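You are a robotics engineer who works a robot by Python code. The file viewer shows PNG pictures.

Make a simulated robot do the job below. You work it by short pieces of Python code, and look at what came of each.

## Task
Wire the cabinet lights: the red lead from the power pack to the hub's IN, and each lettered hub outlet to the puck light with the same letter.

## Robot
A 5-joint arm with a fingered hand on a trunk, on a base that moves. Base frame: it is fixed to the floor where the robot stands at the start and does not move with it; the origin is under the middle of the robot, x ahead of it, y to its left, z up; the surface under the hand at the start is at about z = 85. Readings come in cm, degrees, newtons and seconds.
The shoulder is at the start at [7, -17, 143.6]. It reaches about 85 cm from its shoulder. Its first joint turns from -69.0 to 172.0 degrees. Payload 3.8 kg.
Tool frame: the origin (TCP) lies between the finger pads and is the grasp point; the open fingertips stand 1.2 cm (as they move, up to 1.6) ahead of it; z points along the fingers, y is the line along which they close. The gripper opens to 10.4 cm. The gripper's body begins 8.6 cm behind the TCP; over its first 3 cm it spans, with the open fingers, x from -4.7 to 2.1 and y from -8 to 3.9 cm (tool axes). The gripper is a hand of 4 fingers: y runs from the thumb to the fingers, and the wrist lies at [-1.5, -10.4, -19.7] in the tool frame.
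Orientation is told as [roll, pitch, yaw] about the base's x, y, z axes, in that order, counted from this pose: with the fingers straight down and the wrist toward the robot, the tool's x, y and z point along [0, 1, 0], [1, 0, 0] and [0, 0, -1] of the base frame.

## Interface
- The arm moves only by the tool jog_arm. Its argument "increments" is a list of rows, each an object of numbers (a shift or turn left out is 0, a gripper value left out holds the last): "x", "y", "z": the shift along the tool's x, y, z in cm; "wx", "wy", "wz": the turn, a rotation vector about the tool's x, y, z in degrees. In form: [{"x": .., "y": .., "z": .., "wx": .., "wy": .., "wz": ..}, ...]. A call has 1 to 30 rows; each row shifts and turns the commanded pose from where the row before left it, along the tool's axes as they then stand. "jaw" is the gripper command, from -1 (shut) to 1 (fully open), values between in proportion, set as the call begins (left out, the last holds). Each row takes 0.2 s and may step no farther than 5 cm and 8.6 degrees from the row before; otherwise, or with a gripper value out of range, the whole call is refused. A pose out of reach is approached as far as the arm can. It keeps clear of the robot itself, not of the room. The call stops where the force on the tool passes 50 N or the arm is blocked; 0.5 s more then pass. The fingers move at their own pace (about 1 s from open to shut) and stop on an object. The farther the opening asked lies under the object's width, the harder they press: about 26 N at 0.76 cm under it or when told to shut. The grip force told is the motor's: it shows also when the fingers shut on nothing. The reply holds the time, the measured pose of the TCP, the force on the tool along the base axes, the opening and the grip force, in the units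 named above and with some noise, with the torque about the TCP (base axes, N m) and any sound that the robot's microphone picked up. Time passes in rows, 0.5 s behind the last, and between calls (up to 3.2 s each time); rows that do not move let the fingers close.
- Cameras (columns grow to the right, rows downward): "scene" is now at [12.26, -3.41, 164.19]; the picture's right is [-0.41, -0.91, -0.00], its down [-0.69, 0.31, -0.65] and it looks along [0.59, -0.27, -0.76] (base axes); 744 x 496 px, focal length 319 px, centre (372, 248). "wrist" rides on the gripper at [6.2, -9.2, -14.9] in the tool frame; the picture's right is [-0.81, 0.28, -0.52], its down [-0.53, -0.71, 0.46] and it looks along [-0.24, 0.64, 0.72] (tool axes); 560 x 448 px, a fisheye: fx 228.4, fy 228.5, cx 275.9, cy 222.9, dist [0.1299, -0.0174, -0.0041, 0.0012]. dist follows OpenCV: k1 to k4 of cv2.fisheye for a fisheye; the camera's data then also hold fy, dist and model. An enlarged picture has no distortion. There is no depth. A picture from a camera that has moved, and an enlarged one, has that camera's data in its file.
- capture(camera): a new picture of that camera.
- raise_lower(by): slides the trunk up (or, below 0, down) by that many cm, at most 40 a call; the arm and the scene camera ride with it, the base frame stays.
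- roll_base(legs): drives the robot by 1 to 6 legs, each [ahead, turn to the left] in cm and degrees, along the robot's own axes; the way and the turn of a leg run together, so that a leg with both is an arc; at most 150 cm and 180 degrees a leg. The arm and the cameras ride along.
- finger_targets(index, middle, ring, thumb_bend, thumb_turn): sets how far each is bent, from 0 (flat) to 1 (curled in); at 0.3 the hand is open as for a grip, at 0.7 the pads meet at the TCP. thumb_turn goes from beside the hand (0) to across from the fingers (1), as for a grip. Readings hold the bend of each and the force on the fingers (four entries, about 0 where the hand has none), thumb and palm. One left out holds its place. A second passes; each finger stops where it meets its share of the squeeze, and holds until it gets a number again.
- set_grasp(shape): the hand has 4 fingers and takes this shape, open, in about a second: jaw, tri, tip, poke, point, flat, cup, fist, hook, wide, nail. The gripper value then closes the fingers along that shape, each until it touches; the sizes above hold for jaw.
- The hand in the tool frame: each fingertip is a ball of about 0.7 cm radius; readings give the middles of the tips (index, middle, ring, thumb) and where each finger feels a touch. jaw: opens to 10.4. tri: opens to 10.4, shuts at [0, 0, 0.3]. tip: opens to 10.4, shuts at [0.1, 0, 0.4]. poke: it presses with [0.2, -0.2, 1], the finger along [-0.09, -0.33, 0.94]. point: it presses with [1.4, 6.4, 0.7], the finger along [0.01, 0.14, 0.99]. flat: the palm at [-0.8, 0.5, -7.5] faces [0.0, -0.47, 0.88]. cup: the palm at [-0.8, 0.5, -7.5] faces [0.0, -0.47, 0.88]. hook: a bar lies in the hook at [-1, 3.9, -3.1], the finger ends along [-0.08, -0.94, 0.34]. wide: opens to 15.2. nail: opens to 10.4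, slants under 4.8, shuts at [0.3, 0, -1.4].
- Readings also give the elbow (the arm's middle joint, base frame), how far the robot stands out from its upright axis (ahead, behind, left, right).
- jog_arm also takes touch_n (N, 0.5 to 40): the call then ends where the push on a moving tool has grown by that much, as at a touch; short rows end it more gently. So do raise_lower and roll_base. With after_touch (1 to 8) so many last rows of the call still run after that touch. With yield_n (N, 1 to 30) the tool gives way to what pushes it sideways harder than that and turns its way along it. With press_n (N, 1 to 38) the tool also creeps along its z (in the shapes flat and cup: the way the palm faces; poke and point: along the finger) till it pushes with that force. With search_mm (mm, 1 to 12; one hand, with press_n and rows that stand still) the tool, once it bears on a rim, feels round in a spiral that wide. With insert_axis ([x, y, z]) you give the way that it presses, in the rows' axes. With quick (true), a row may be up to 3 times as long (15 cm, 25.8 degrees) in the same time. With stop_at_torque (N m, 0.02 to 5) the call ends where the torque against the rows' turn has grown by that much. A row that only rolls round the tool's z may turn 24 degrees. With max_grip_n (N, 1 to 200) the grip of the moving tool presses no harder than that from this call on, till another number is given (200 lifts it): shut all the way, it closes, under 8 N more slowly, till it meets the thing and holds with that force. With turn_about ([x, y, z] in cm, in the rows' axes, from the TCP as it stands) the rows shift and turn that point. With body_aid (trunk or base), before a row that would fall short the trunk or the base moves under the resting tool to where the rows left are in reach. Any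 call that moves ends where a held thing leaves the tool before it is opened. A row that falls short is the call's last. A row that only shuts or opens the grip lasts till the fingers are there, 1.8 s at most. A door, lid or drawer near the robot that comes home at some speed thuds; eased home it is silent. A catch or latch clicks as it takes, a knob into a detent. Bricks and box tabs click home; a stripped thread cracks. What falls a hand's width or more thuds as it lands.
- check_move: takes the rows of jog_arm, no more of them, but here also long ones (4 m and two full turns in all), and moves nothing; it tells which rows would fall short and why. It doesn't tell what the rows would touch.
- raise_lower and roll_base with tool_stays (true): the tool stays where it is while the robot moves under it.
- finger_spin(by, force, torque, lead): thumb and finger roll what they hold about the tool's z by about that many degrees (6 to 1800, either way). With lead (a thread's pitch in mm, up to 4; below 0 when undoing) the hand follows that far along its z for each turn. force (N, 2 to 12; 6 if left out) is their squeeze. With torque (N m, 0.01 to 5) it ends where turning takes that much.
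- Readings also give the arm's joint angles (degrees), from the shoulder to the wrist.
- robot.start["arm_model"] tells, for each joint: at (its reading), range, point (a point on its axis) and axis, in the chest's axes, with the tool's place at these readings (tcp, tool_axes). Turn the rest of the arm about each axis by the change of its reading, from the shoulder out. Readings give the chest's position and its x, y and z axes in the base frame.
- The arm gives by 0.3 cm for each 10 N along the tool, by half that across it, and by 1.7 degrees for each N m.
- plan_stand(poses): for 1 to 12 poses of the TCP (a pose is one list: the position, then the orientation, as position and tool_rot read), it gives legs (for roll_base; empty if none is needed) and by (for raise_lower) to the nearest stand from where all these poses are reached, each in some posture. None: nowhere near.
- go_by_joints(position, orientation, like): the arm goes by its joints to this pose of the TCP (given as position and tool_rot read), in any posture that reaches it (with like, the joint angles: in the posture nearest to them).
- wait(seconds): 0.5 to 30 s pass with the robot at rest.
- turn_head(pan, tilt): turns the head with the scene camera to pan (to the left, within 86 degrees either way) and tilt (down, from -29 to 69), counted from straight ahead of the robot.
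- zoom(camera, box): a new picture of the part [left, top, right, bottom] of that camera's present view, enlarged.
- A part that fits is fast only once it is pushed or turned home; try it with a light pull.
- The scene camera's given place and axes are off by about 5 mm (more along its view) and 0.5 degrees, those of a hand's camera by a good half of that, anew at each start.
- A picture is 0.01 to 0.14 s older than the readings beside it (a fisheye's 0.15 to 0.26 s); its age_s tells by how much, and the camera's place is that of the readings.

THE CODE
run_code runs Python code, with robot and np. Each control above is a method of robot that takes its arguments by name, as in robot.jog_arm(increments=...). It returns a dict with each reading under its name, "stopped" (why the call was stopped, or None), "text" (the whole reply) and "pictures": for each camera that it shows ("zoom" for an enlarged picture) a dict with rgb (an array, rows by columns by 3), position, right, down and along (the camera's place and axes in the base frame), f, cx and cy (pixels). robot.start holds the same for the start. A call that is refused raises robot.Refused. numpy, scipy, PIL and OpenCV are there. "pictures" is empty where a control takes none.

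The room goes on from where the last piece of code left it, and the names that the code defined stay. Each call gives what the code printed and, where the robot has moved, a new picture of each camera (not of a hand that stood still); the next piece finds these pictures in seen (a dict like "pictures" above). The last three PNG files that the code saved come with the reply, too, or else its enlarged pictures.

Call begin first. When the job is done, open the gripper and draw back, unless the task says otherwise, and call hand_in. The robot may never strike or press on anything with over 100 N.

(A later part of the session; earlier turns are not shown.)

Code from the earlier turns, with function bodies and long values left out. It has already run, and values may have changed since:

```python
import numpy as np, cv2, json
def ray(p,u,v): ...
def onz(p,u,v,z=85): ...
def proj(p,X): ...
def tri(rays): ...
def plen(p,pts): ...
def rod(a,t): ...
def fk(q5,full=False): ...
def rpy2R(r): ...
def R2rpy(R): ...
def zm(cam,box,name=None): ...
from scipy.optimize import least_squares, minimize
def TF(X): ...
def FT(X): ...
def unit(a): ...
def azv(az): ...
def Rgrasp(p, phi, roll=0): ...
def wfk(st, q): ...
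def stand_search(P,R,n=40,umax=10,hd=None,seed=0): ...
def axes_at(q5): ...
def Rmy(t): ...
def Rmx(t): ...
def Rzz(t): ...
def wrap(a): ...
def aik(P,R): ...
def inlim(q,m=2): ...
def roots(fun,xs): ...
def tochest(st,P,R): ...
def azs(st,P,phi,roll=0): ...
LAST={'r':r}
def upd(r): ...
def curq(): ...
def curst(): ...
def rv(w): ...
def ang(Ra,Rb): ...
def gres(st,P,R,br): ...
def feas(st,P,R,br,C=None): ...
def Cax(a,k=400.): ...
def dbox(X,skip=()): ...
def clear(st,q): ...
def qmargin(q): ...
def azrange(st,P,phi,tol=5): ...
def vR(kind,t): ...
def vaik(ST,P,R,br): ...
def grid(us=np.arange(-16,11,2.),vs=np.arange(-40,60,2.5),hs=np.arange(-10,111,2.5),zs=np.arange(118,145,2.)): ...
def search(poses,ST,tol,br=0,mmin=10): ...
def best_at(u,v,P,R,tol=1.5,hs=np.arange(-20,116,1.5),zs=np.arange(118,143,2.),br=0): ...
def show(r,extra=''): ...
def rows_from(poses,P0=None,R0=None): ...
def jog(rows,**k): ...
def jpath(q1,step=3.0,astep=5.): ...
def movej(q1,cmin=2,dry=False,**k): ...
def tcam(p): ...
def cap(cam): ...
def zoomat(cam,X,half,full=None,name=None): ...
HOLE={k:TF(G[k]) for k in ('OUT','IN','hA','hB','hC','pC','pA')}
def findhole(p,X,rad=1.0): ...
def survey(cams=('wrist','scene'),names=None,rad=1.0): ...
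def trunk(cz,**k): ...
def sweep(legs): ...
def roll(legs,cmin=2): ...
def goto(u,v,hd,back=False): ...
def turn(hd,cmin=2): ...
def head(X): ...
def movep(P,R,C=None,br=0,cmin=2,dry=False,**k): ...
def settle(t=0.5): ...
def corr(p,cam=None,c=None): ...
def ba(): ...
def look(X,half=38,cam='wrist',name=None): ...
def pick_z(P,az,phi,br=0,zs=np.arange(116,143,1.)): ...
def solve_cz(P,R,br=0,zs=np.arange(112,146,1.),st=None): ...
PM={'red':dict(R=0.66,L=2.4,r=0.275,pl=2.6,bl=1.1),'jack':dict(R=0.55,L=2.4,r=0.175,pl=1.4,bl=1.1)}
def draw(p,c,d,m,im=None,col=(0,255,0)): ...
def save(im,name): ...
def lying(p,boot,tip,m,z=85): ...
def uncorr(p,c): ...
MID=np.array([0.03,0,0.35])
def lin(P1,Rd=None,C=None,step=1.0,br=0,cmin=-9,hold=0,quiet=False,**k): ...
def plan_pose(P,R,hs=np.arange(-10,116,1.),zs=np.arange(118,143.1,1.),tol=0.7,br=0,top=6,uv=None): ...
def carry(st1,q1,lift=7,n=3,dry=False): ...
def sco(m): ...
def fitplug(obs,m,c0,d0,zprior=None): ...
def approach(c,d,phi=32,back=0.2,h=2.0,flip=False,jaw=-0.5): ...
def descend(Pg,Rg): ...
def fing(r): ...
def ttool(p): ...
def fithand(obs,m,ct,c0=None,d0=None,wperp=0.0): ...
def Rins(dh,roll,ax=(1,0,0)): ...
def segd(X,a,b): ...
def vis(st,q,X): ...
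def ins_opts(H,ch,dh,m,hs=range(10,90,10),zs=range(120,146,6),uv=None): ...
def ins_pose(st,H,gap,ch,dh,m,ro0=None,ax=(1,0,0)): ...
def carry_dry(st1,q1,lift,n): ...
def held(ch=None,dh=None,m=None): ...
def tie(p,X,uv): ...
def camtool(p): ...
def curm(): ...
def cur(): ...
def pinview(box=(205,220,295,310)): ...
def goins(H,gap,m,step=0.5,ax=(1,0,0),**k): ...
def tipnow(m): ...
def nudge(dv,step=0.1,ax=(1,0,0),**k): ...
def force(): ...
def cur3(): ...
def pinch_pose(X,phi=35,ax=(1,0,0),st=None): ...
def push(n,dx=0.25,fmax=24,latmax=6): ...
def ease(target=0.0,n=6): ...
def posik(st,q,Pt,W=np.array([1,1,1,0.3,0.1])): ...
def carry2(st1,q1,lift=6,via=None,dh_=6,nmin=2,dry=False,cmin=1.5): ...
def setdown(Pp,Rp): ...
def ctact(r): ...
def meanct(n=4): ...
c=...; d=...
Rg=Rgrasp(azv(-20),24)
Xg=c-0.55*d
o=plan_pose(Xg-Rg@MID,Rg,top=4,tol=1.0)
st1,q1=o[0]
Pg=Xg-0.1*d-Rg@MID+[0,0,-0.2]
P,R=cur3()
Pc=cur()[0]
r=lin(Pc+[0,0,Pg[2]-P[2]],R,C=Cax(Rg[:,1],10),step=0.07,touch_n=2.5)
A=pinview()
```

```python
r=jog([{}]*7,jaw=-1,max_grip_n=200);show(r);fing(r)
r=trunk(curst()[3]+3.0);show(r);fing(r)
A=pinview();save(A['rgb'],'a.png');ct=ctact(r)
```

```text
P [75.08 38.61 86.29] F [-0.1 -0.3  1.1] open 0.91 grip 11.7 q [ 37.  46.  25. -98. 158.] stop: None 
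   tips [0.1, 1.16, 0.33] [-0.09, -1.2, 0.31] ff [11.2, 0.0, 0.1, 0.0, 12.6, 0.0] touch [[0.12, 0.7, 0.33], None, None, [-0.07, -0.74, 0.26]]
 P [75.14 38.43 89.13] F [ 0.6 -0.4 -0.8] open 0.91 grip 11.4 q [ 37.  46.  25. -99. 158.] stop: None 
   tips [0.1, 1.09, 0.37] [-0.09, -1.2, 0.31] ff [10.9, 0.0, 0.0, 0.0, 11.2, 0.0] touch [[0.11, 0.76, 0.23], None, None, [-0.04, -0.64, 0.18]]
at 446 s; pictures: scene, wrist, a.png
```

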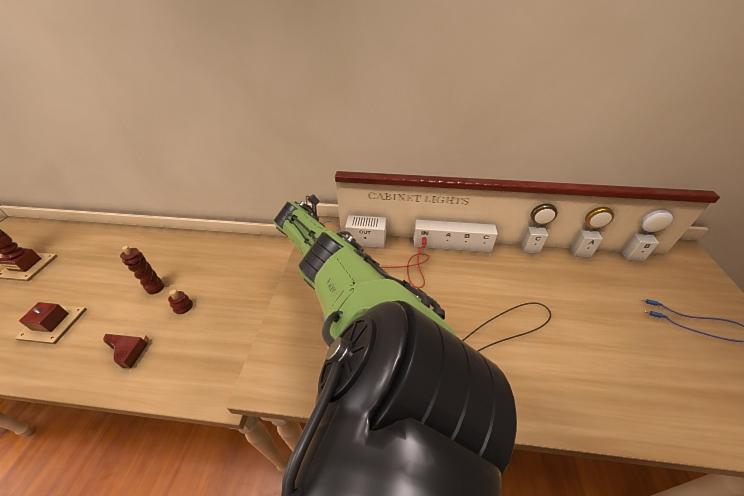

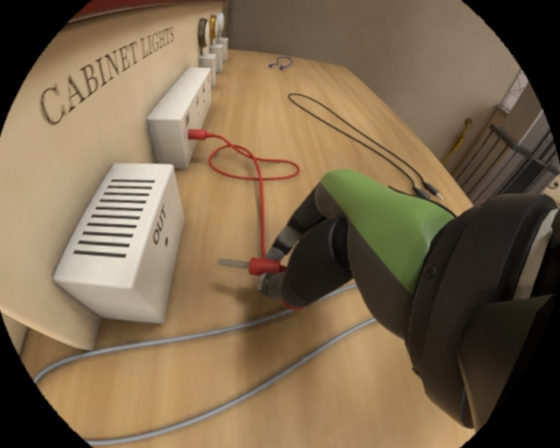

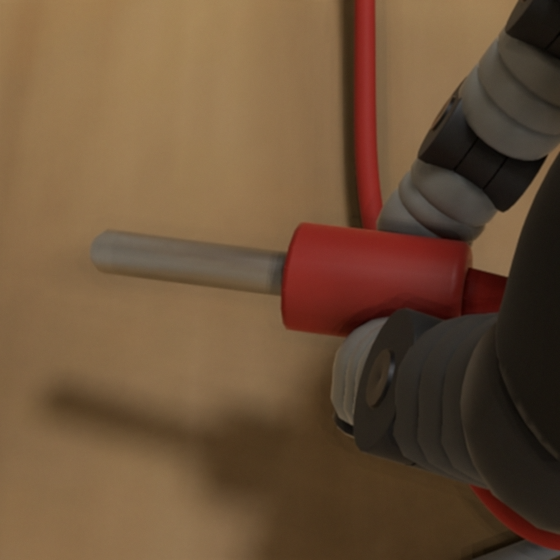

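```python
def fithand(obs,m,ct,phi0=33,side0=0,sphi=4.,sside=3.,soff=0.1):
    S=sco(m)
    def dv(x): return np.array([np.cos(np.radians(x[3]))*np.cos(np.radians(x[4])),np.sin(np.radians(x[4])),np.sin(np.radians(x[3]))*np.cos(np.radians(x[4]))])
    def f(x):
        d=dv(x);res=[]
        for p,pts in obs:
            pt=ttool(p)
            for k,uv in pts.items():
                o,rr=ray(pt,*uv);res+=list(np.cross(x[:3]+d*S[k]-o,rr)/(0.04 if p['cam']=='wrist' else 0.09))
        res+=list(np.cross(x[:3]-ct,d)/soff)+[(x[3]-phi0)/sphi,(x[4]-side0)/sside]
        return res
    s=least_squares(f,np.r_[ct,phi0,side0]);x=s.x;d=dv(x);e=x[:3]-ct
    print('in hand c',x[:3],'phi %.1f side %.1f chi %.2f'%(x[3],x[4],np.sqrt(np.mean(s.fun**2))),'pinch s %.2f out %.2f'%(-e@d,e@np.cross(d,[0,1,0])))
    return x[:3],d
obsW=(A,dict(tip=(93,251),front=(295,276),back=(459,292)))
ch,dh=fithand([obsW],PM['red'],np.array([0.04,0.02,0.24]),phi0=34.6,side0=-4.5)
for cz in (129,131,133):
    s=curst();s[3]=cz
    for g in (2.5,0,-2.8): P,R,q,ro=ins_pose(s,HOLE['OUT'],g,ch,dh,PM['red']);print(cz,g,round(ro),q.round(0),np.round(clear(s,q),1),round(vis(s,q,P+R@(ch+4*dh)),1))
```

```text
in hand c [0.48 0.08 0.44] phi 33.2 side -7.8 chi 0.80 pinch s -0.46 out -0.08
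129 2.5 6 [  17.   50.   53. -107.  157.] [13.4  4.7] -1.5
129 0 3 [  21.   51.   46. -100.  155.] [14.1  3.9] -1.2
129 -2.8 -1 [ 27.  52.  36. -91. 153.] [11.4  1.4] -1.8
131 2.5 5 [  17.   49.   50. -103.  158.] [13.7  4.7] -1.4
131 0 2 [ 22.  50.  42. -96. 157.] [14.3  3.9] -1.2
131 -2.8 -3 [ 28.  51.  31. -87. 154.] [11.3  1.5] -2.3
133 2.5 3 [ 18.  48.  47. -99. 160.] [14.1  4.6] -1.2
133 0 -73 [-56.  80.  66.   8. -81.] [13.9  1. ] 0.1
133 -2.8 -5 [ 30.  50.  26. -81. 155.] [11.2  1.6] -2.9
at 446 s; pictures: none, as the robot has not moved
```

```python
def ins_pose(st,H,gap,ch,dh,m,ro0=-25,ax=(1,0,0)):
    def fun0(ro):
        R=Rins(dh,ro,ax);return np.array(H)-unit(ax)*(gap+m['pl']+m['L']/2)-R@ch,R
    o=[o for o in roots(lambda ro:tochest(st,*fun0(ro)),np.arange(-65,40,5.)) if o[2]==0]
    ro,q,_=min(o,key=lambda t:abs(t[0]-ro0))
    return (*fun0(ro),q,ro)
s=curst();s[3]=131
P,R,q,ro=ins_pose(s,HOLE['OUT'],2.5,ch,dh,PM['red'])
held(ch,dh,PM['red']);r=movej(q,cmin=1);assert not r['stopped']
r=trunk(131);r=settle();show(r);fing(r)
A=pinview();save(draw(ttool(A),ch,dh,PM['red']),'a.png')
B=look(HOLE['OUT']-[4,0,0],40,'scene',name='b.png')
```

```text
movej n 5 clear [12.71  1.49] zmin 89.1 end [76.89 36.18 90.69]
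 P [76.87 36.19 90.74] F [ 0.3 -0.3 -0.5] open 0.91 grip 11.7 q [  17.   49.   49. -102.  159.] stop: None 
 P [76.87 36.24 88.48] F [-0.3 -0.1  0.4] open 0.91 grip 12.1 q [  17.   49.   50. -102.  159.] stop: None 
   tips [0.1, 1.09, 0.37] [-0.09, -1.2, 0.31] ff [10.8, 0.0, 0.1, 0.1, 11.2, 0.1] touch [[0.09, 0.7, 0.28], None, None, [0.03, -0.67, 0.12]]
at 449 s; pictures: scene, wrist, a.png, b.png
```

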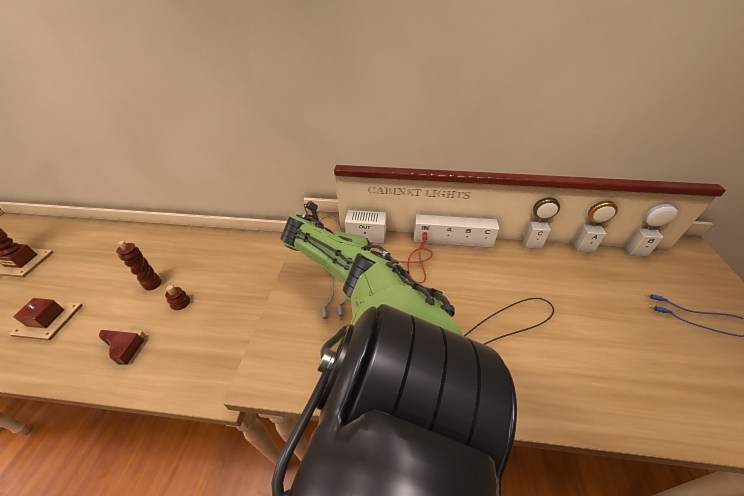

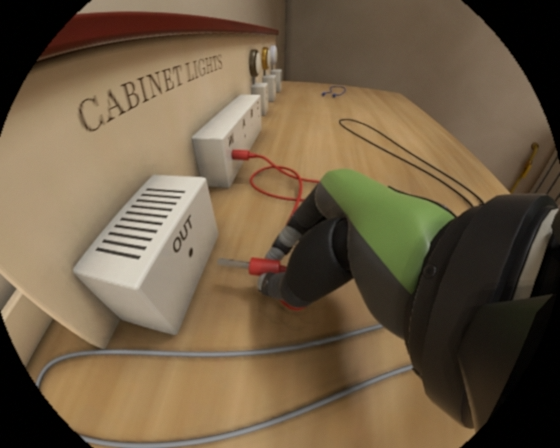

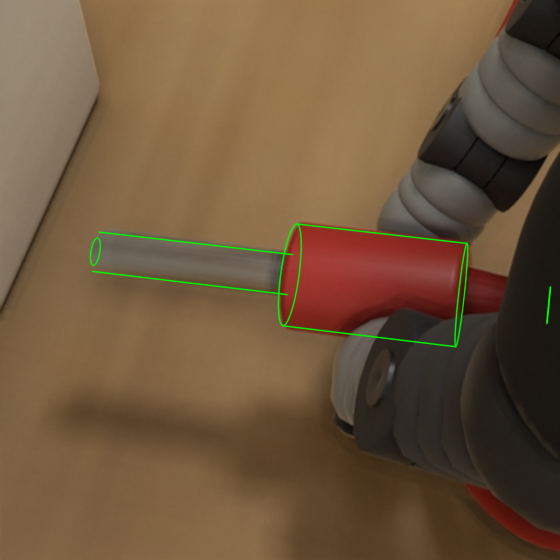

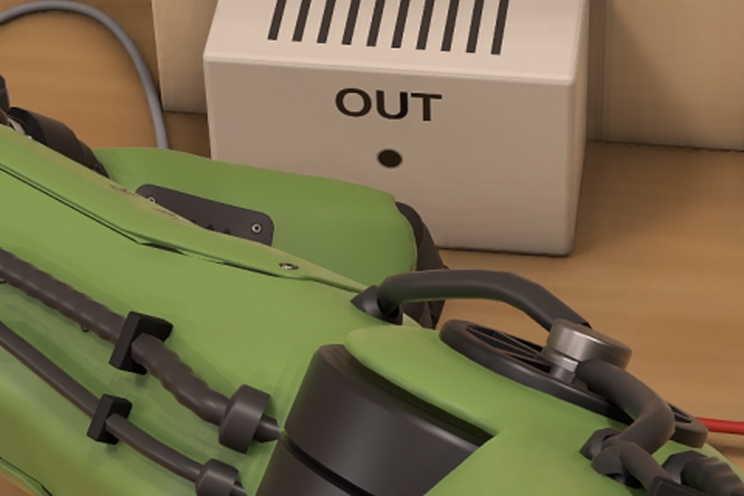

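```python
W=look(HOLE['OUT'],40);b=findhole(W,HOLE['OUT']);b2=findhole(B,HOLE['OUT']);print(b,b2)
h,e=tri([ray(W,*b[0]),ray(B,*b2[0])]);print(h,e,onz(W,*b[0],88.95))
H=onz(W,*b[0],88.95);held()
r=goins(H,0.45,PM['red'],step=0.4,touch_n=3,hold=2);fing(r)
A=pinview((185,225,255,295));save(A['rgb'],'a.png')
```

```text
(array([291.1 , 272.75]), np.float64(0.22274151292716385), np.float64(0.2510140293255888)) (array([389.85, 158.73]), np.float64(0.08533426439425042), np.float64(0.37057656466603545))
[83.96 35.86 89.03] [0.0529400629656162, 0.05294006296559592] [84.06 35.76 88.95]
dev 0.0 cl [13.4  4.3] P [78.88 36.11 89.16] F [-0.5  0.1 -0. ] open 0.91 grip 11.5 q [ 20.  50.  45. -98. 157.] stop: None 
   tip [83.56 35.87 88.89] dir [1.0, 0.0, -0.0] roll 2.8
   tips [0.1, 1.09, 0.37] [-0.09, -1.2, 0.31] ff [10.8, 0.0, 0.1, 0.0, 11.2, 0.0] touch [[0.09, 0.72, 0.27], None, None, [0.02, -0.7, 0.24]]
at 451 s; pictures: scene, wrist, a.png
```

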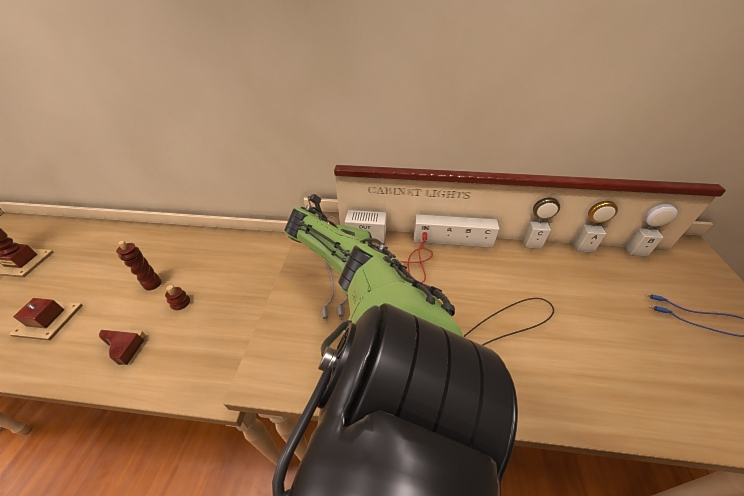

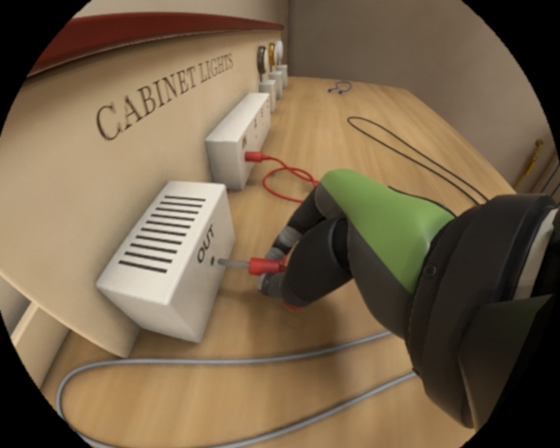

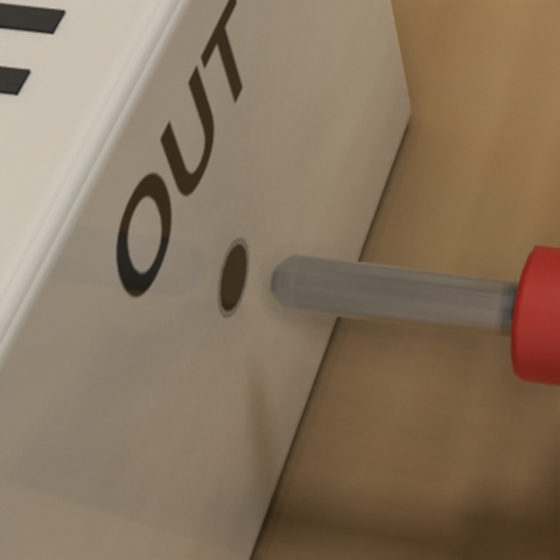

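```python
r=nudge([1.1,0,0],step=0.07,touch_n=2.5,hold=2);fing(r)
A=pinview((195,228,265,298));save(A['rgb'],'a.png')
```

```text
dev 1.5 cl [13.7  3.3] P [80.13 36.13 89.  ] F [ 0.3 -0.   0.3] open 0.91 grip 11.6 q [ 22.  51.  42. -95. 156.] stop: None 
   moved [ 1.12 -0.07  0.15]
   tips [0.1, 1.09, 0.37] [-0.09, -1.2, 0.31] ff [10.8, 0.0, 0.0, 0.0, 11.1, 0.0] touch [[0.12, 0.73, 0.38], None, None, [0.02, -0.67, 0.18]]
at 454 s; pictures: scene, wrist, a.png
```

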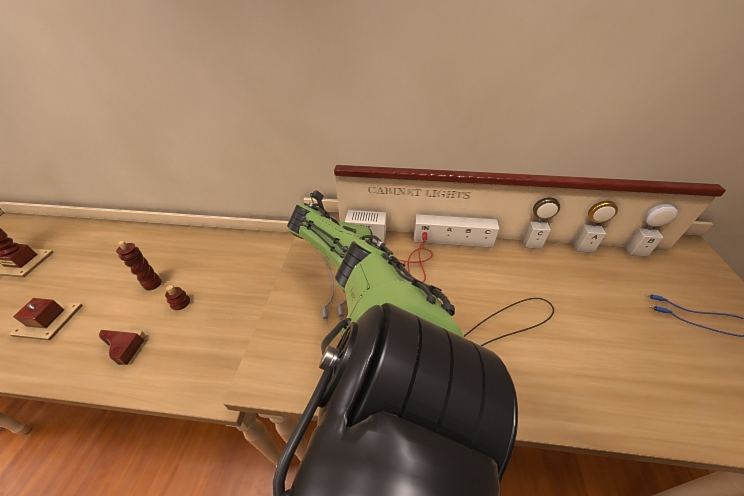

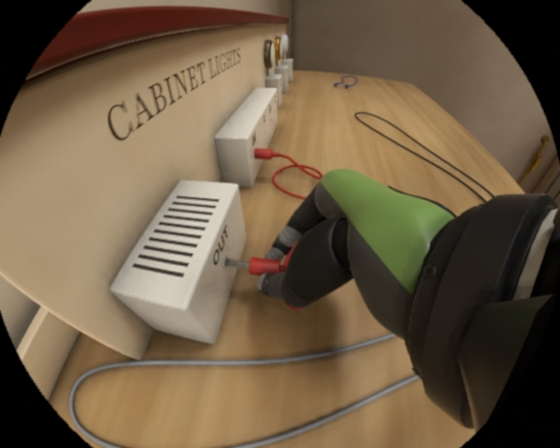

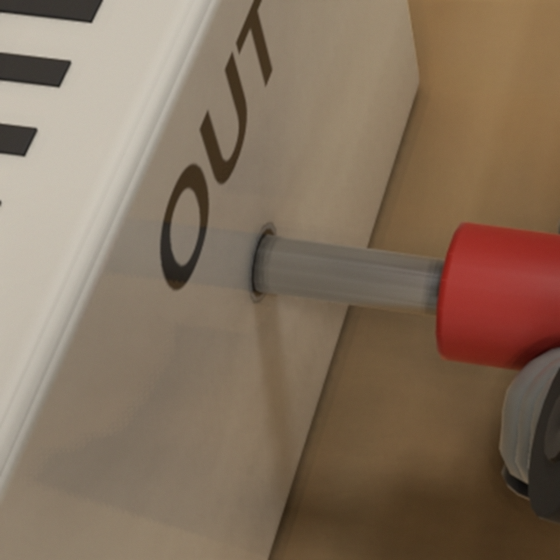

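```python
r=jog([{}],max_grip_n=22)
ims=[]
for j in range(2):
    r,ok=push(3,dx=0.35,fmax=14,latmax=4.5);ims.append(pinview((210,230,290,310))['rgb'])
    if not ok: break
save(np.hstack(ims),'a.png')
```

```text
0 P [80.6  36.18 88.91] F [-1.5 -0.3 -0.2] Fout -0.2 grip 9.9 open 0.83 [] None
   tips [0.05, 1.0, 0.44] [-0.36, -1.09, 0.2] ff [11.6, 0.0, 0.0, 0.0, 11.8, 0.0] touch [[0.1, 0.71, 0.26], None, None, [-0.19, -0.69, 0.08]]
1 P [80.66 36.2  88.95] F [-3.2  0.7 -1.3] Fout -1.2 grip 22.0 open 0.84 [] None
   tips [0.13, 1.0, 0.28] [-0.24, -1.0, 0.15] ff [19.5, 0.0, 0.0, 0.0, 20.6, 0.0] touch [[0.12, 0.74, 0.27], None, None, [-0.04, -0.61, 0.16]]
2 P [81.02 36.09 88.97] F [-4.6  0.5 -1.5] Fout -1.5 grip 22.2 open 0.84 [] None
   tips [0.09, 1.0, 0.4] [-0.24, -1.0, 0.15] ff [20.0, 0.0, 0.0, 0.0, 21.0, 0.1] touch [[0.11, 0.79, 0.32], None, None, [-0.06, -0.52, 0.16]]
0 P [81.31 36.18 88.75] F [-6.6  0.7 -3.6] Fout -3.6 grip 21.9 open 0.84 [] None
   tips [0.09, 1.0, 0.4] [-0.13, -1.05, 0.19] ff [19.6, 0.1, 0.0, 0.1, 19.5, 0.1] touch [[0.07, 0.84, 0.24], None, None, [0.04, -0.55, 0.01]]
1 P [81.54 36.3  88.75] F [-9.6  0.1 -3.7] Fout -3.7 grip 21.8 open 0.88 [] None
   tips [0.09, 1.0, 0.4] [-0.04, -0.8, 0.07] ff [19.5, 0.1, 0.0, 0.0, 19.4, 0.0] touch [[0.07, 0.79, 0.27], None, None, [0.02, -0.48, -0.06]]
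2 P [81.72 36.33 88.62] F [-13.1   0.3  -5.2] Fout -5.2 grip 21.9 open 0.79 [] None
   tips [0.12, 1.04, 0.33] [-0.04, -0.8, 0.07] ff [17.4, 0.0, 0.0, 0.0, 17.7, 0.1] touch [[0.25, 0.79, 0.21], None, None, [0.13, -0.52, -0.04]]
at 465 s; pictures: scene, wrist, a.png
```

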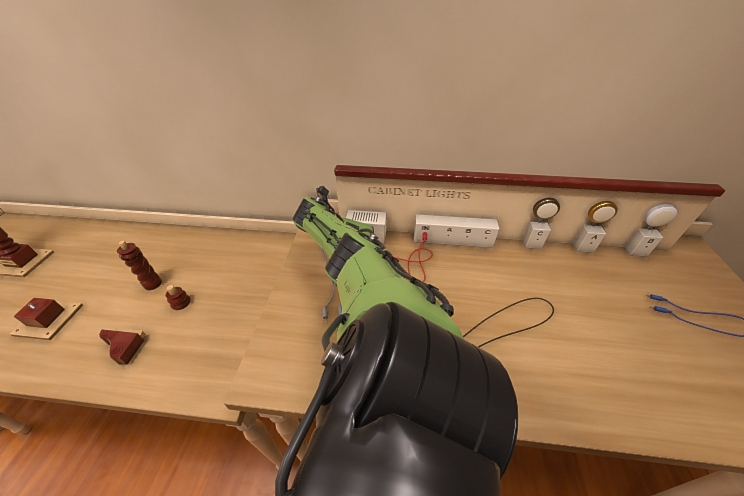

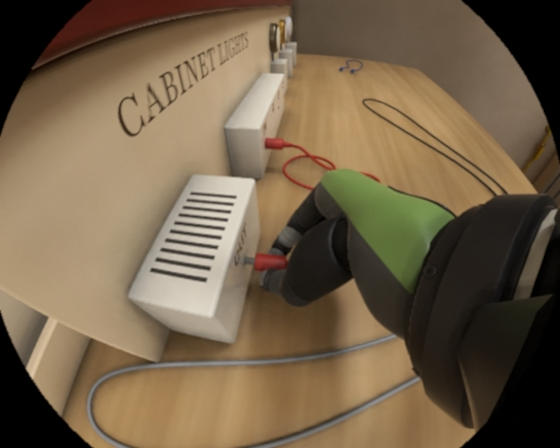

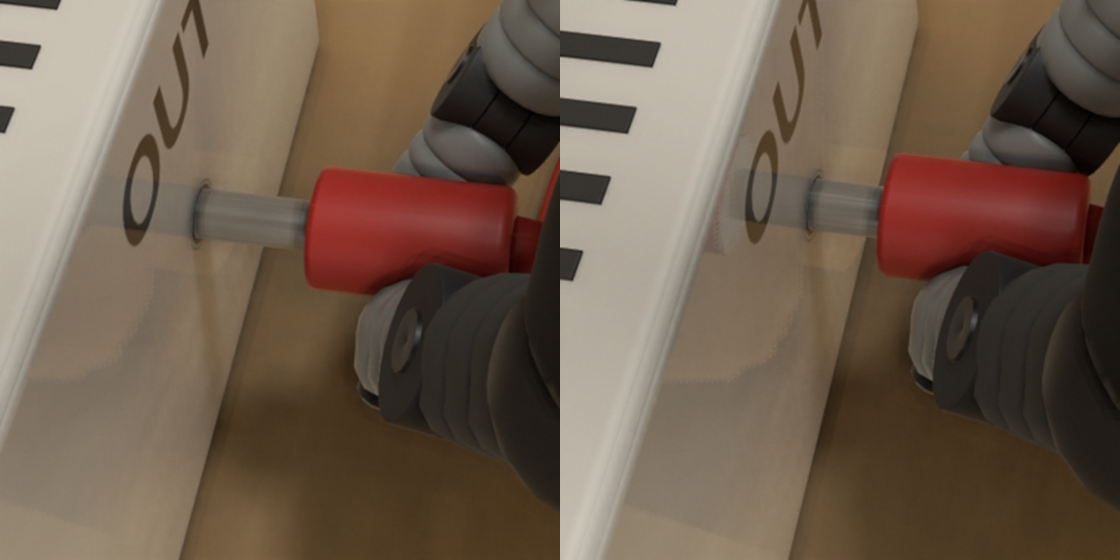

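```python
P,R=cur();r=lin(P+[-0.5,0,0.12],R,C=Cax([1,0,0],400),step=0.25,hold=1,quiet=True);show(r)
r=jog([{}]*5,jaw=-0.55);show(r);settle()
A=pinview((210,230,290,310));save(A['rgb'],'a.png')
P,R=cur3();print('pinch',P+R@MID, R[:,1])
```

```text
P [81.62 36.21 88.75] F [-5.7  1.5 -8.4] open 0.8 grip 21.7 q [ 26.  51.  34. -89. 155.] stop: None 
 P [81.54 36.19 88.69] F [ 0.  -0.1 -0.7] open 2.45 grip 0.0 q [ 26.  51.  34. -89. 155.] stop: None 
pinch [81.81 36.13 88.35] [-0.13 -0.99 -0.03]
at 469 s; pictures: scene, wrist, a.png
```

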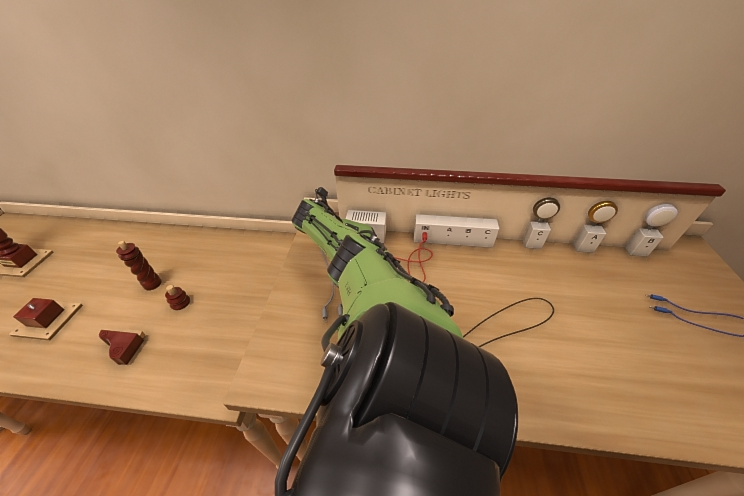

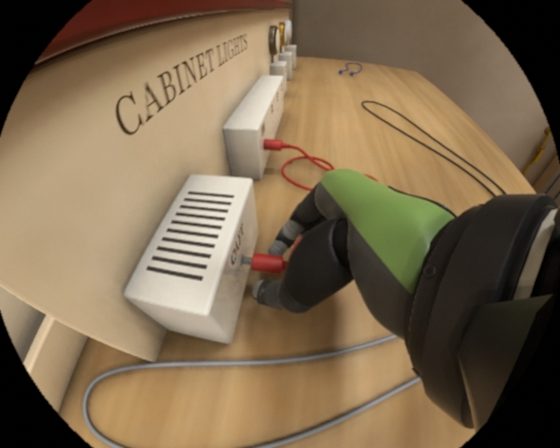

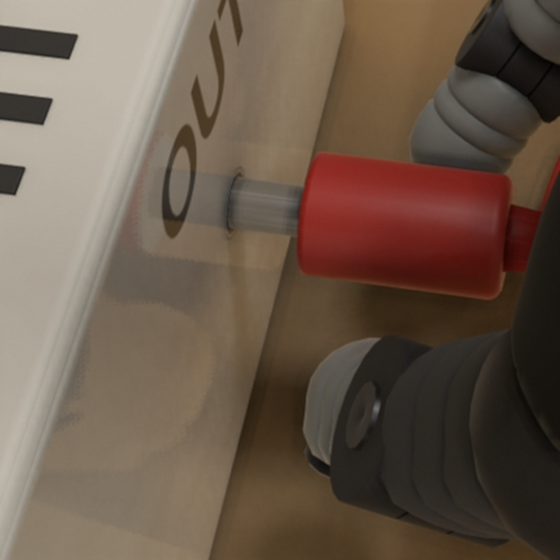

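```python
def pinch_pose(X,phi=33,ax=(1,0,0),st=None,ro0=-25):
    st=curst() if st is None else st
    def fun0(ro):
        R=Rgrasp(ax,phi,ro);return np.array(X)-R@np.array([0.05,0,0.3]),R
    o=[o for o in roots(lambda ro:tochest(st,*fun0(ro)),np.arange(-65,40,5.)) if o[2]==0]
    ro,q,_=min(o,key=lambda t:abs(t[0]-ro0))
    return (*fun0(ro),q,ro)
def rel(p,X):
    """world point seen in p -> tool frame of that picture"""
    return p['tool'][1].T@(np.array(X)-p['tool'][0])
H=onz(A,235,203,88.95);print(H,A['tool'][0],cur()[0])
c,d=fitplug([(A,dict(front=(310,213),back=(499,235)))],PM['red'],H-[2,0,0],azv(0),zprior=88.95)
X=c-[0.55,0,0.03]
P,R,q,ro=pinch_pose(X);print(ro)
r=lin(P,R,C=Cax([1,0,0],100),step=0.2,touch_n=3,hold=2)
A=pinview((210,230,290,310));im=draw(A,c,d,PM['red']);P,R=cur()
for X_ in ([0.05,0,0.3],LAST['r']['fingertips'][0],LAST['r']['fingertips'][3]): cv2.circle(im,tuple(proj(A,P+R@np.array(X_)).astype(int)),3,(0,255,255),-1)
save(im,'a.png');print(cur3()[0]+R@[0.05,0,0.3],X)
```

```text
[84.16 35.79 88.95] [81.65 36.11 88.57] [81.65 36.11 88.57]
fit c [82.06 35.8  88.95] az 0.0 el -0.0 rms 0.020
3.610059721923953
dev 0.4 cl [12.3  1.9] P [81.47 35.88 89.56] F [-0.2 -0.2  0.2] open 2.45 grip 0.0 q [ 19.  52.  44. -92. 151.] stop: None 
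[81.7  35.83 89.31] [81.51 35.8  88.92]
at 472 s; pictures: scene, wrist, a.png
```

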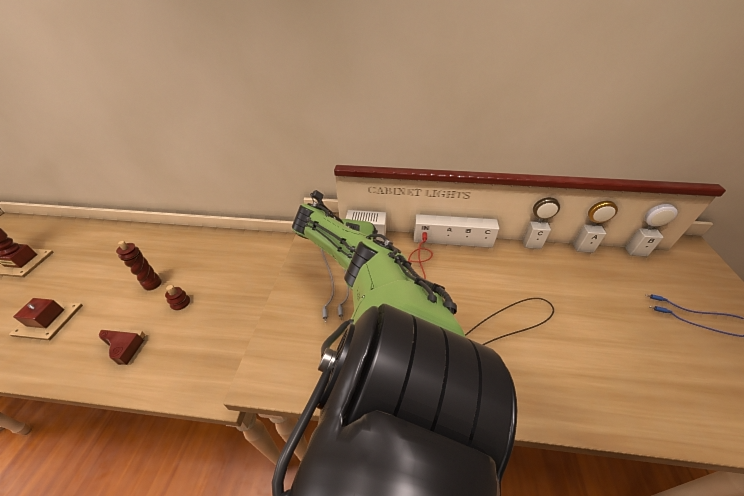

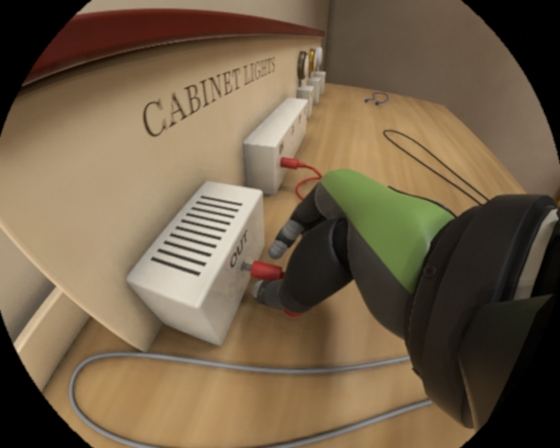

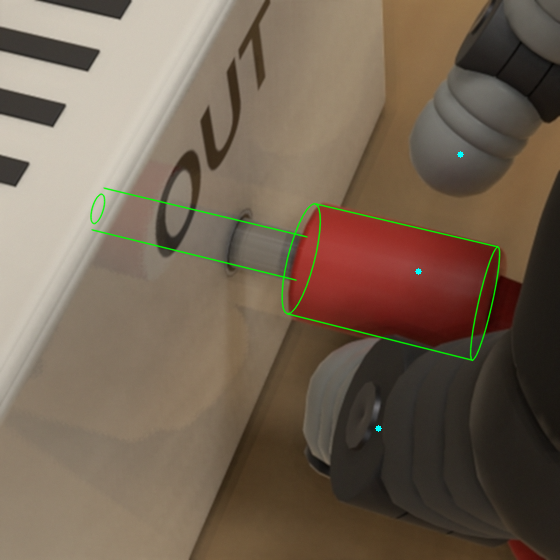

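```python
def servo(X,off=np.array([0.05,0,0.3]),tol=0.09,n=4,Rd=None,C=None):
    for i in range(n):
        P,R=cur3();e=np.array(X)-(P+R@off);print('  err',e)
        if np.linalg.norm(e)<tol*1.5: break
        r=lin(cur()[0]+e*0.85,R if Rd is None else Rd,C=Cax([1,0,0],400) if C is None else C,step=0.2,hold=1,quiet=True,touch_n=4)
        if r['stopped']: print(r['stopped']);break
servo(X)
r=jog([{}]*7,jaw=-1,max_grip_n=20);show(r);fing(r)
A=pinview((210,230,290,310));save(A['rgb'],'a.png')
```

```text
err [-0.19 -0.04 -0.39]
  err [ 0.06 -0.03 -0.08]
 P [81.2  35.87 89.1 ] F [ 0.  -0.2 -0.1] open 0.81 grip 19.3 q [ 18.  52.  45. -92. 151.] stop: None 
   tips [0.09, 1.03, 0.44] [-0.05, -1.42, 0.35] ff [18.3, 0.1, 0.0, 0.0, 18.6, 0.0] touch [[0.19, 0.58, 0.32], None, None, [-0.05, -0.89, 0.21]]
at 476 s; pictures: scene, wrist, a.png
```

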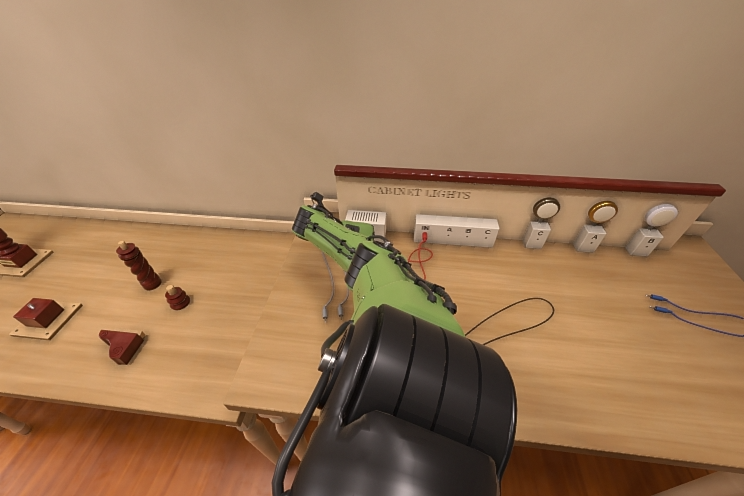

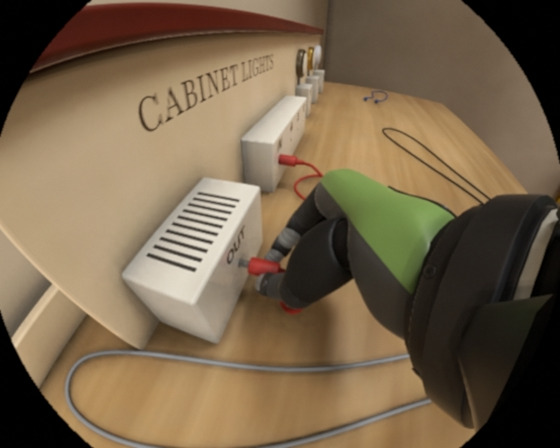

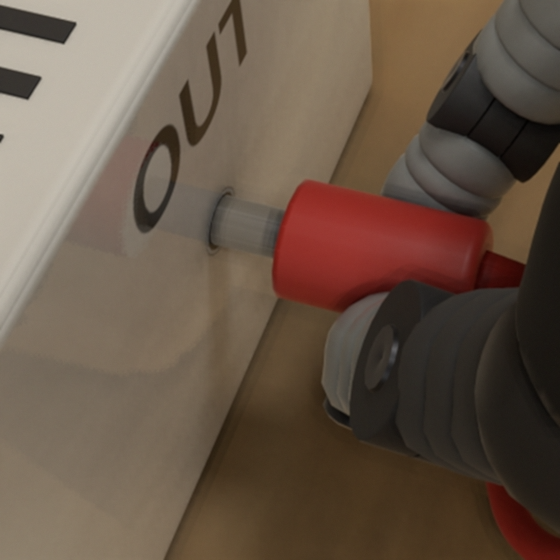

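```python
def push(n,line,dx=0.3,fmax=16,latmax=4.5,g=0.5):
    """line: (v,z) the TCP should keep"""
    for i in range(n):
        e=np.clip((np.array(line)-cur3()[0][1:])*g,-0.08,0.08)
        P,R=cur();r=lin(P+[dx,e[0],e[1]],R,C=Cax([1,0,0],400),step=0.15,hold=2,quiet=True,touch_n=max(4,fmax+4+force()[0]))
        F=force();P,R=cur3();t=r.get('touch');zp=unit(R[:,2]*[0,1,1])
        snd=[l for l in r['text'].split('\n') if 'sound' in l.lower() or 'click' in l.lower()]
        out=((ctact(r)-(np.array(r['fingertips'][0])+r['fingertips'][3])/2)@(R.T@zp)) if t and t[0] and t[3] else np.nan
        print(i,'P',P,'F',F.round(1),'Fout %.1f out %.2f'%(-F@zp,out),'grip',r['finger_force'],'open',r['opening'],snd,r['stopped'] and r['stopped'][:50])
        if -F[0]>fmax or np.abs(F[1:]).max()>latmax or r['stopped']: return r,False
    return r,True
line=cur3()[0][1:]+[0,0.03];print(line)
ims=[]
for j in range(3):
    r,ok=push(2,line);ims.append(pinview((220,230,290,300))['rgb'])
    if not ok: break
save(np.hstack(ims),'a.png')
```

```text
[35.86 89.13]
0 P [81.3  35.95 89.13] F [-5.8 -1.   0.1] Fout 0.1 out -0.15 grip 20.0 open 0.8 [] None
1 P [81.34 35.82 89.13] F [-10.4  -0.3   0.1] Fout 0.0 out -0.09 grip 20.0 open 0.8 [] None
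0 P [81.78 35.86 89.17] F [-10.4  -0.4  -0.2] Fout -0.2 out -0.09 grip 19.9 open 0.8 [] None
1 P [82.07 35.81 89.2 ] F [-9.1 -0.  -0.3] Fout -0.3 out -0.12 grip 20.3 open 0.8 [] None
0 P [82.44 35.94 89.12] F [-8.9 -1.1 -0.2] Fout -0.2 out -0.11 grip 20.0 open 0.8 [] None
1 P [82.42 35.92 89.15] F [-14.6  -0.8  -0.1] Fout -0.1 out -0.09 grip 20.1 open 0.73 [] None
at 483 s; pictures: scene, wrist, a.png
```

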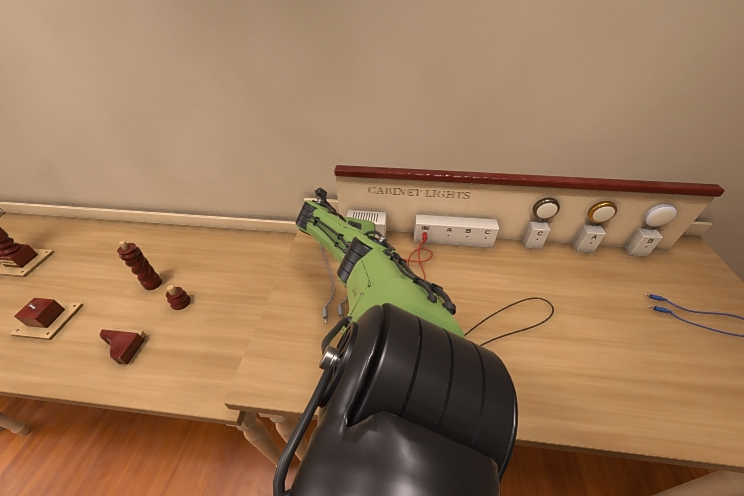

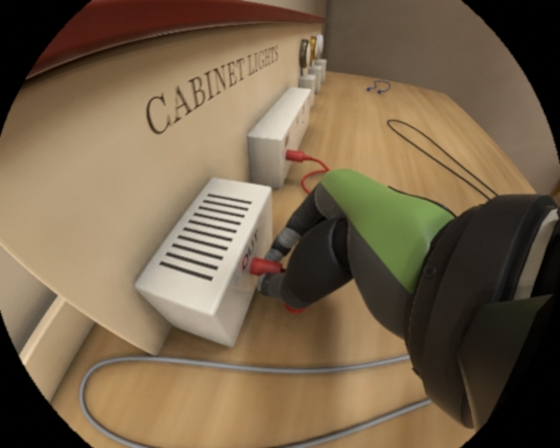

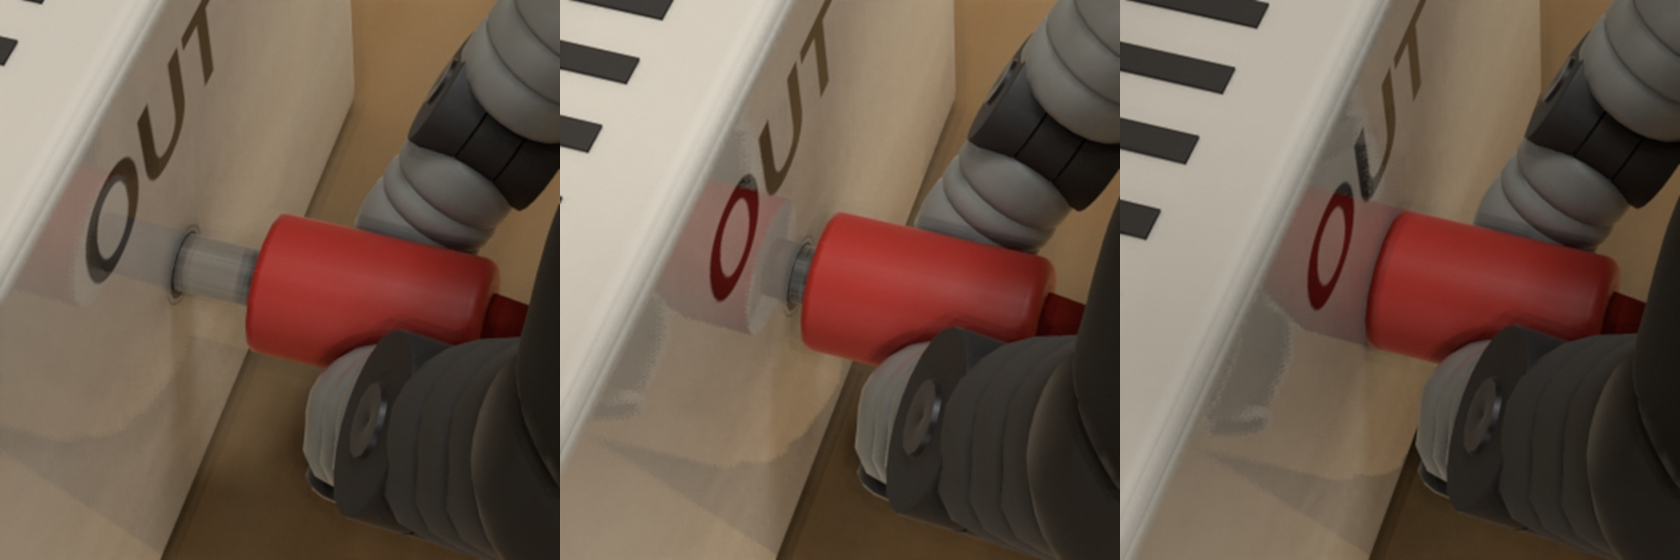

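```python
r,ok=push(1,line,dx=0.15,fmax=20);a=pinview((220,230,290,300))['rgb']
ease(2.0);b=pinview((220,230,290,300))['rgb']
ease(-1.5,n=2)
r=jog([{}]*5,jaw=-0.5);show(r)
P,R=cur();r=lin(P-unit(R[:,2]*[0.6,1,1])*4,R,C=Cax([1,0,0],50),step=0.5,touch_n=4)
settle();A=look([82.5,35.9,88.9],40);save(np.hstack([a,b,A['rgb']]),'a.png')
```

```text
0 P [82.6  35.88 89.07] F [-17.   -1.   -0.3] Fout -0.3 out -0.08 grip 19.2 open 0.72 [] None
ease -0.5 [-7.6 -0.7  0.2] None
ease -0.4 [ 0.1 -0.5 -0.2] None
ease -0.08 [ 1.4 -0.2  0. ] None
ease 0.12 [-0.2  0.1 -0.4] None
ease 0.06 [-2.9 -0.1 -0. ] None
 P [82.38 35.8  89.15] F [-0.6  0.2 -0.2] open 2.75 grip 0.1 q [ 21.  52.  40. -88. 150.] stop: None 
dev 0.0 cl [12.6  1.8] P [82.38 35.8  89.14] F [-0.2 -0.4  0.4] open 2.75 grip 0.0 q [ 21.  52.  40. -88. 150.] stop: None
at 494 s; pictures: scene, wrist, a.png
```

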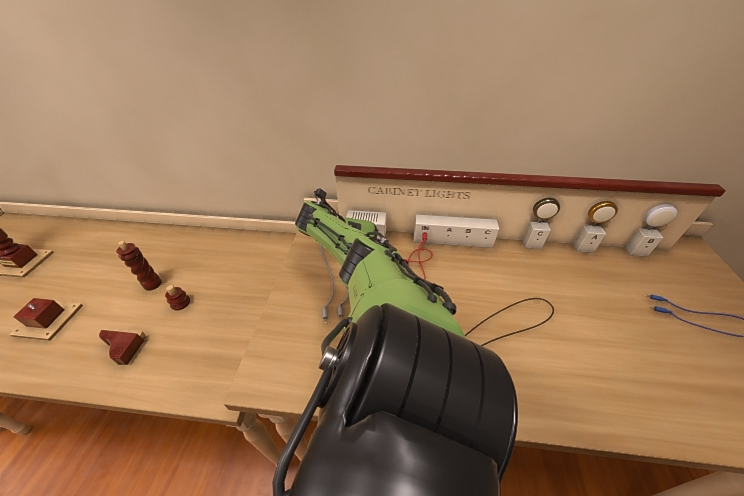

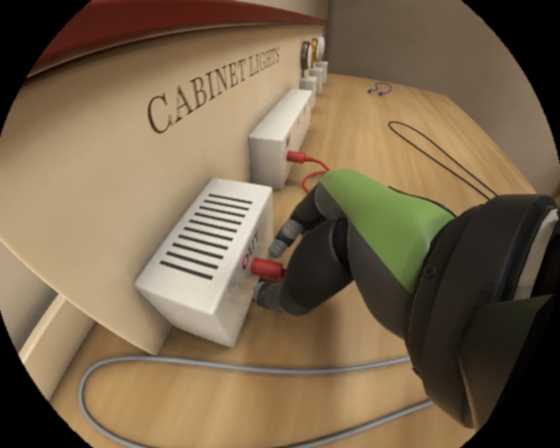

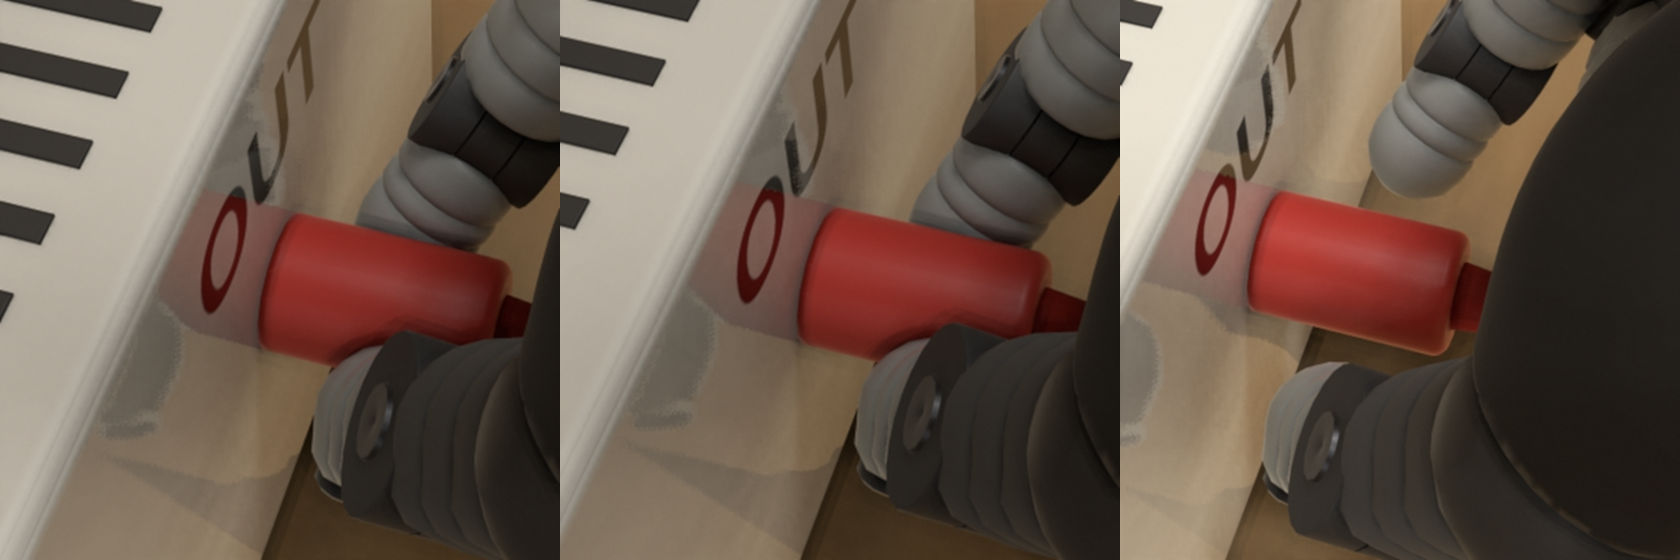

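```python
print(r['text'])
P,R=cur();print(R[:,2],curq(),gres(curst(),P,R,0))
```

```text
t: 493.4
position: [89.8, 2.02, 89.14]
tool_rot: [33.3, -1.4, -112.5]
ft_force: [-0.3, -0.3, 0.4]
torque: [-0.02, 0.02, 0.0]
opening: 2.75
finger_force: 0.0
shape: tip
bend: [0.6, 0.93, 0.95, 0.59, 1.0]
finger forces: [0.0, 0.0, 0.0, 0.0, 0.1, 0.0]
fingertips: [[-0.07, 1.98, 0.28], [-0.9, -0.46, -4.7], [-2.48, -0.75, -5.52], [0.06, -2.15, 0.3]]
joint angles: [21.3, 52.1, 0.0, 39.6, 0.0, -87.6, 150.4]
elbow: [56.3, 9.3, 112.33]
out of reach, approached as far as the arm can: row 1 (row 1: the arm is stretched; short by 0.6 cm and 0.0 degrees)
joints allow a turn about the tool's z of: [0.0, 0.0]
trunk travel left (down, up): [-76.0, 18.0]
robot x, y, heading: [9.8, 17.45, 58.4]
stands out: [43.3, 27.2, 30.9, 77.7]
chest position: [10.13, 17.22, 130.78]
chest axes: [[0.5191, 0.8547, 0.0], [-0.8547, 0.5191, 0.0003], [0.0003, -0.0002, 1.0]]
head pan, tilt: [-74.5, 43.7]
[ 0.55 -0.03 -0.84] [ 21.3  52.1  39.6 -87.6 150.4] (array([ 21.58,  52.04,  39.08, -87.42, 150.25]), -0.25486022638674455, 0)
at 494 s; pictures: none, as the robot has not moved
```

```python
def jog(rows,**k):
    r=upd(robot.jog_arm(increments=rows,**k))
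    l=[x for x in r['text'].split('\n') if 'out of reach' in x]
    if l:
        print('!!',l[0][:200])
        if not r['stopped']: r['stopped']='short'
    l=[x for x in r['text'].split('\n') if 'sound' in x.lower() or 'click' in x.lower() or 'thud' in x.lower()]
    if l: print('SOUND',l)
    return r
r=trunk(curst()[3]+5,touch_n=4);show(r)
P,R=cur();r=lin(P+[-5,0,2],R,C=Cax([1,0,0],5),step=1.0,touch_n=5)
print(r['text'])
```

```text
P [82.47 35.82 94.04] F [ 0.4  0.1 -0.4] open 2.75 grip 0.0 q [ 21.  52.  40. -88. 150.] stop: None 
dev 7.5 cl [13.3  4.7] P [77.5  35.86 96.05] F [-0.4  1.   0.1] open 2.75 grip 0.0 q [  11.   52.   59. -105.  153.] stop: None 
t: 500.2
position: [85.31, 3.92, 96.05]
tool_rot: [34.1, -8.7, -112.9]
ft_force: [0.0, 1.1, 0.1]
torque: [0.01, 0.0, 0.02]
opening: 2.75
finger_force: 0.0
shape: tip
bend: [0.6, 0.93, 0.95, 0.59, 1.0]
finger forces: [0.0, 0.0, 0.1, 0.1, 0.0, 0.0]
fingertips: [[-0.07, 1.98, 0.28], [-0.9, -0.46, -4.7], [-2.48, -0.75, -5.52], [0.06, -2.15, 0.3]]
joint angles: [11.3, 51.8, 0.0, 59.1, 0.0, -105.3, 153.4]
elbow: [54.46, 6.59, 115.88]
joints allow a turn about the tool's z of: [0.0, 0.0]
trunk travel left (down, up): [-81.0, 13.0]
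robot x, y, heading: [9.8, 17.45, 58.4]
stands out: [44.1, 27.2, 30.9, 72.8]
chest position: [10.15, 17.23, 135.59]
chest axes: [[0.5191, 0.8547, 0.0], [-0.8547, 0.5191, 0.0003], [0.0003, -0.0001, 1.0]]
head pan, tilt: [-74.5, 43.7]
at 500 s; pictures: scene, wrist
```

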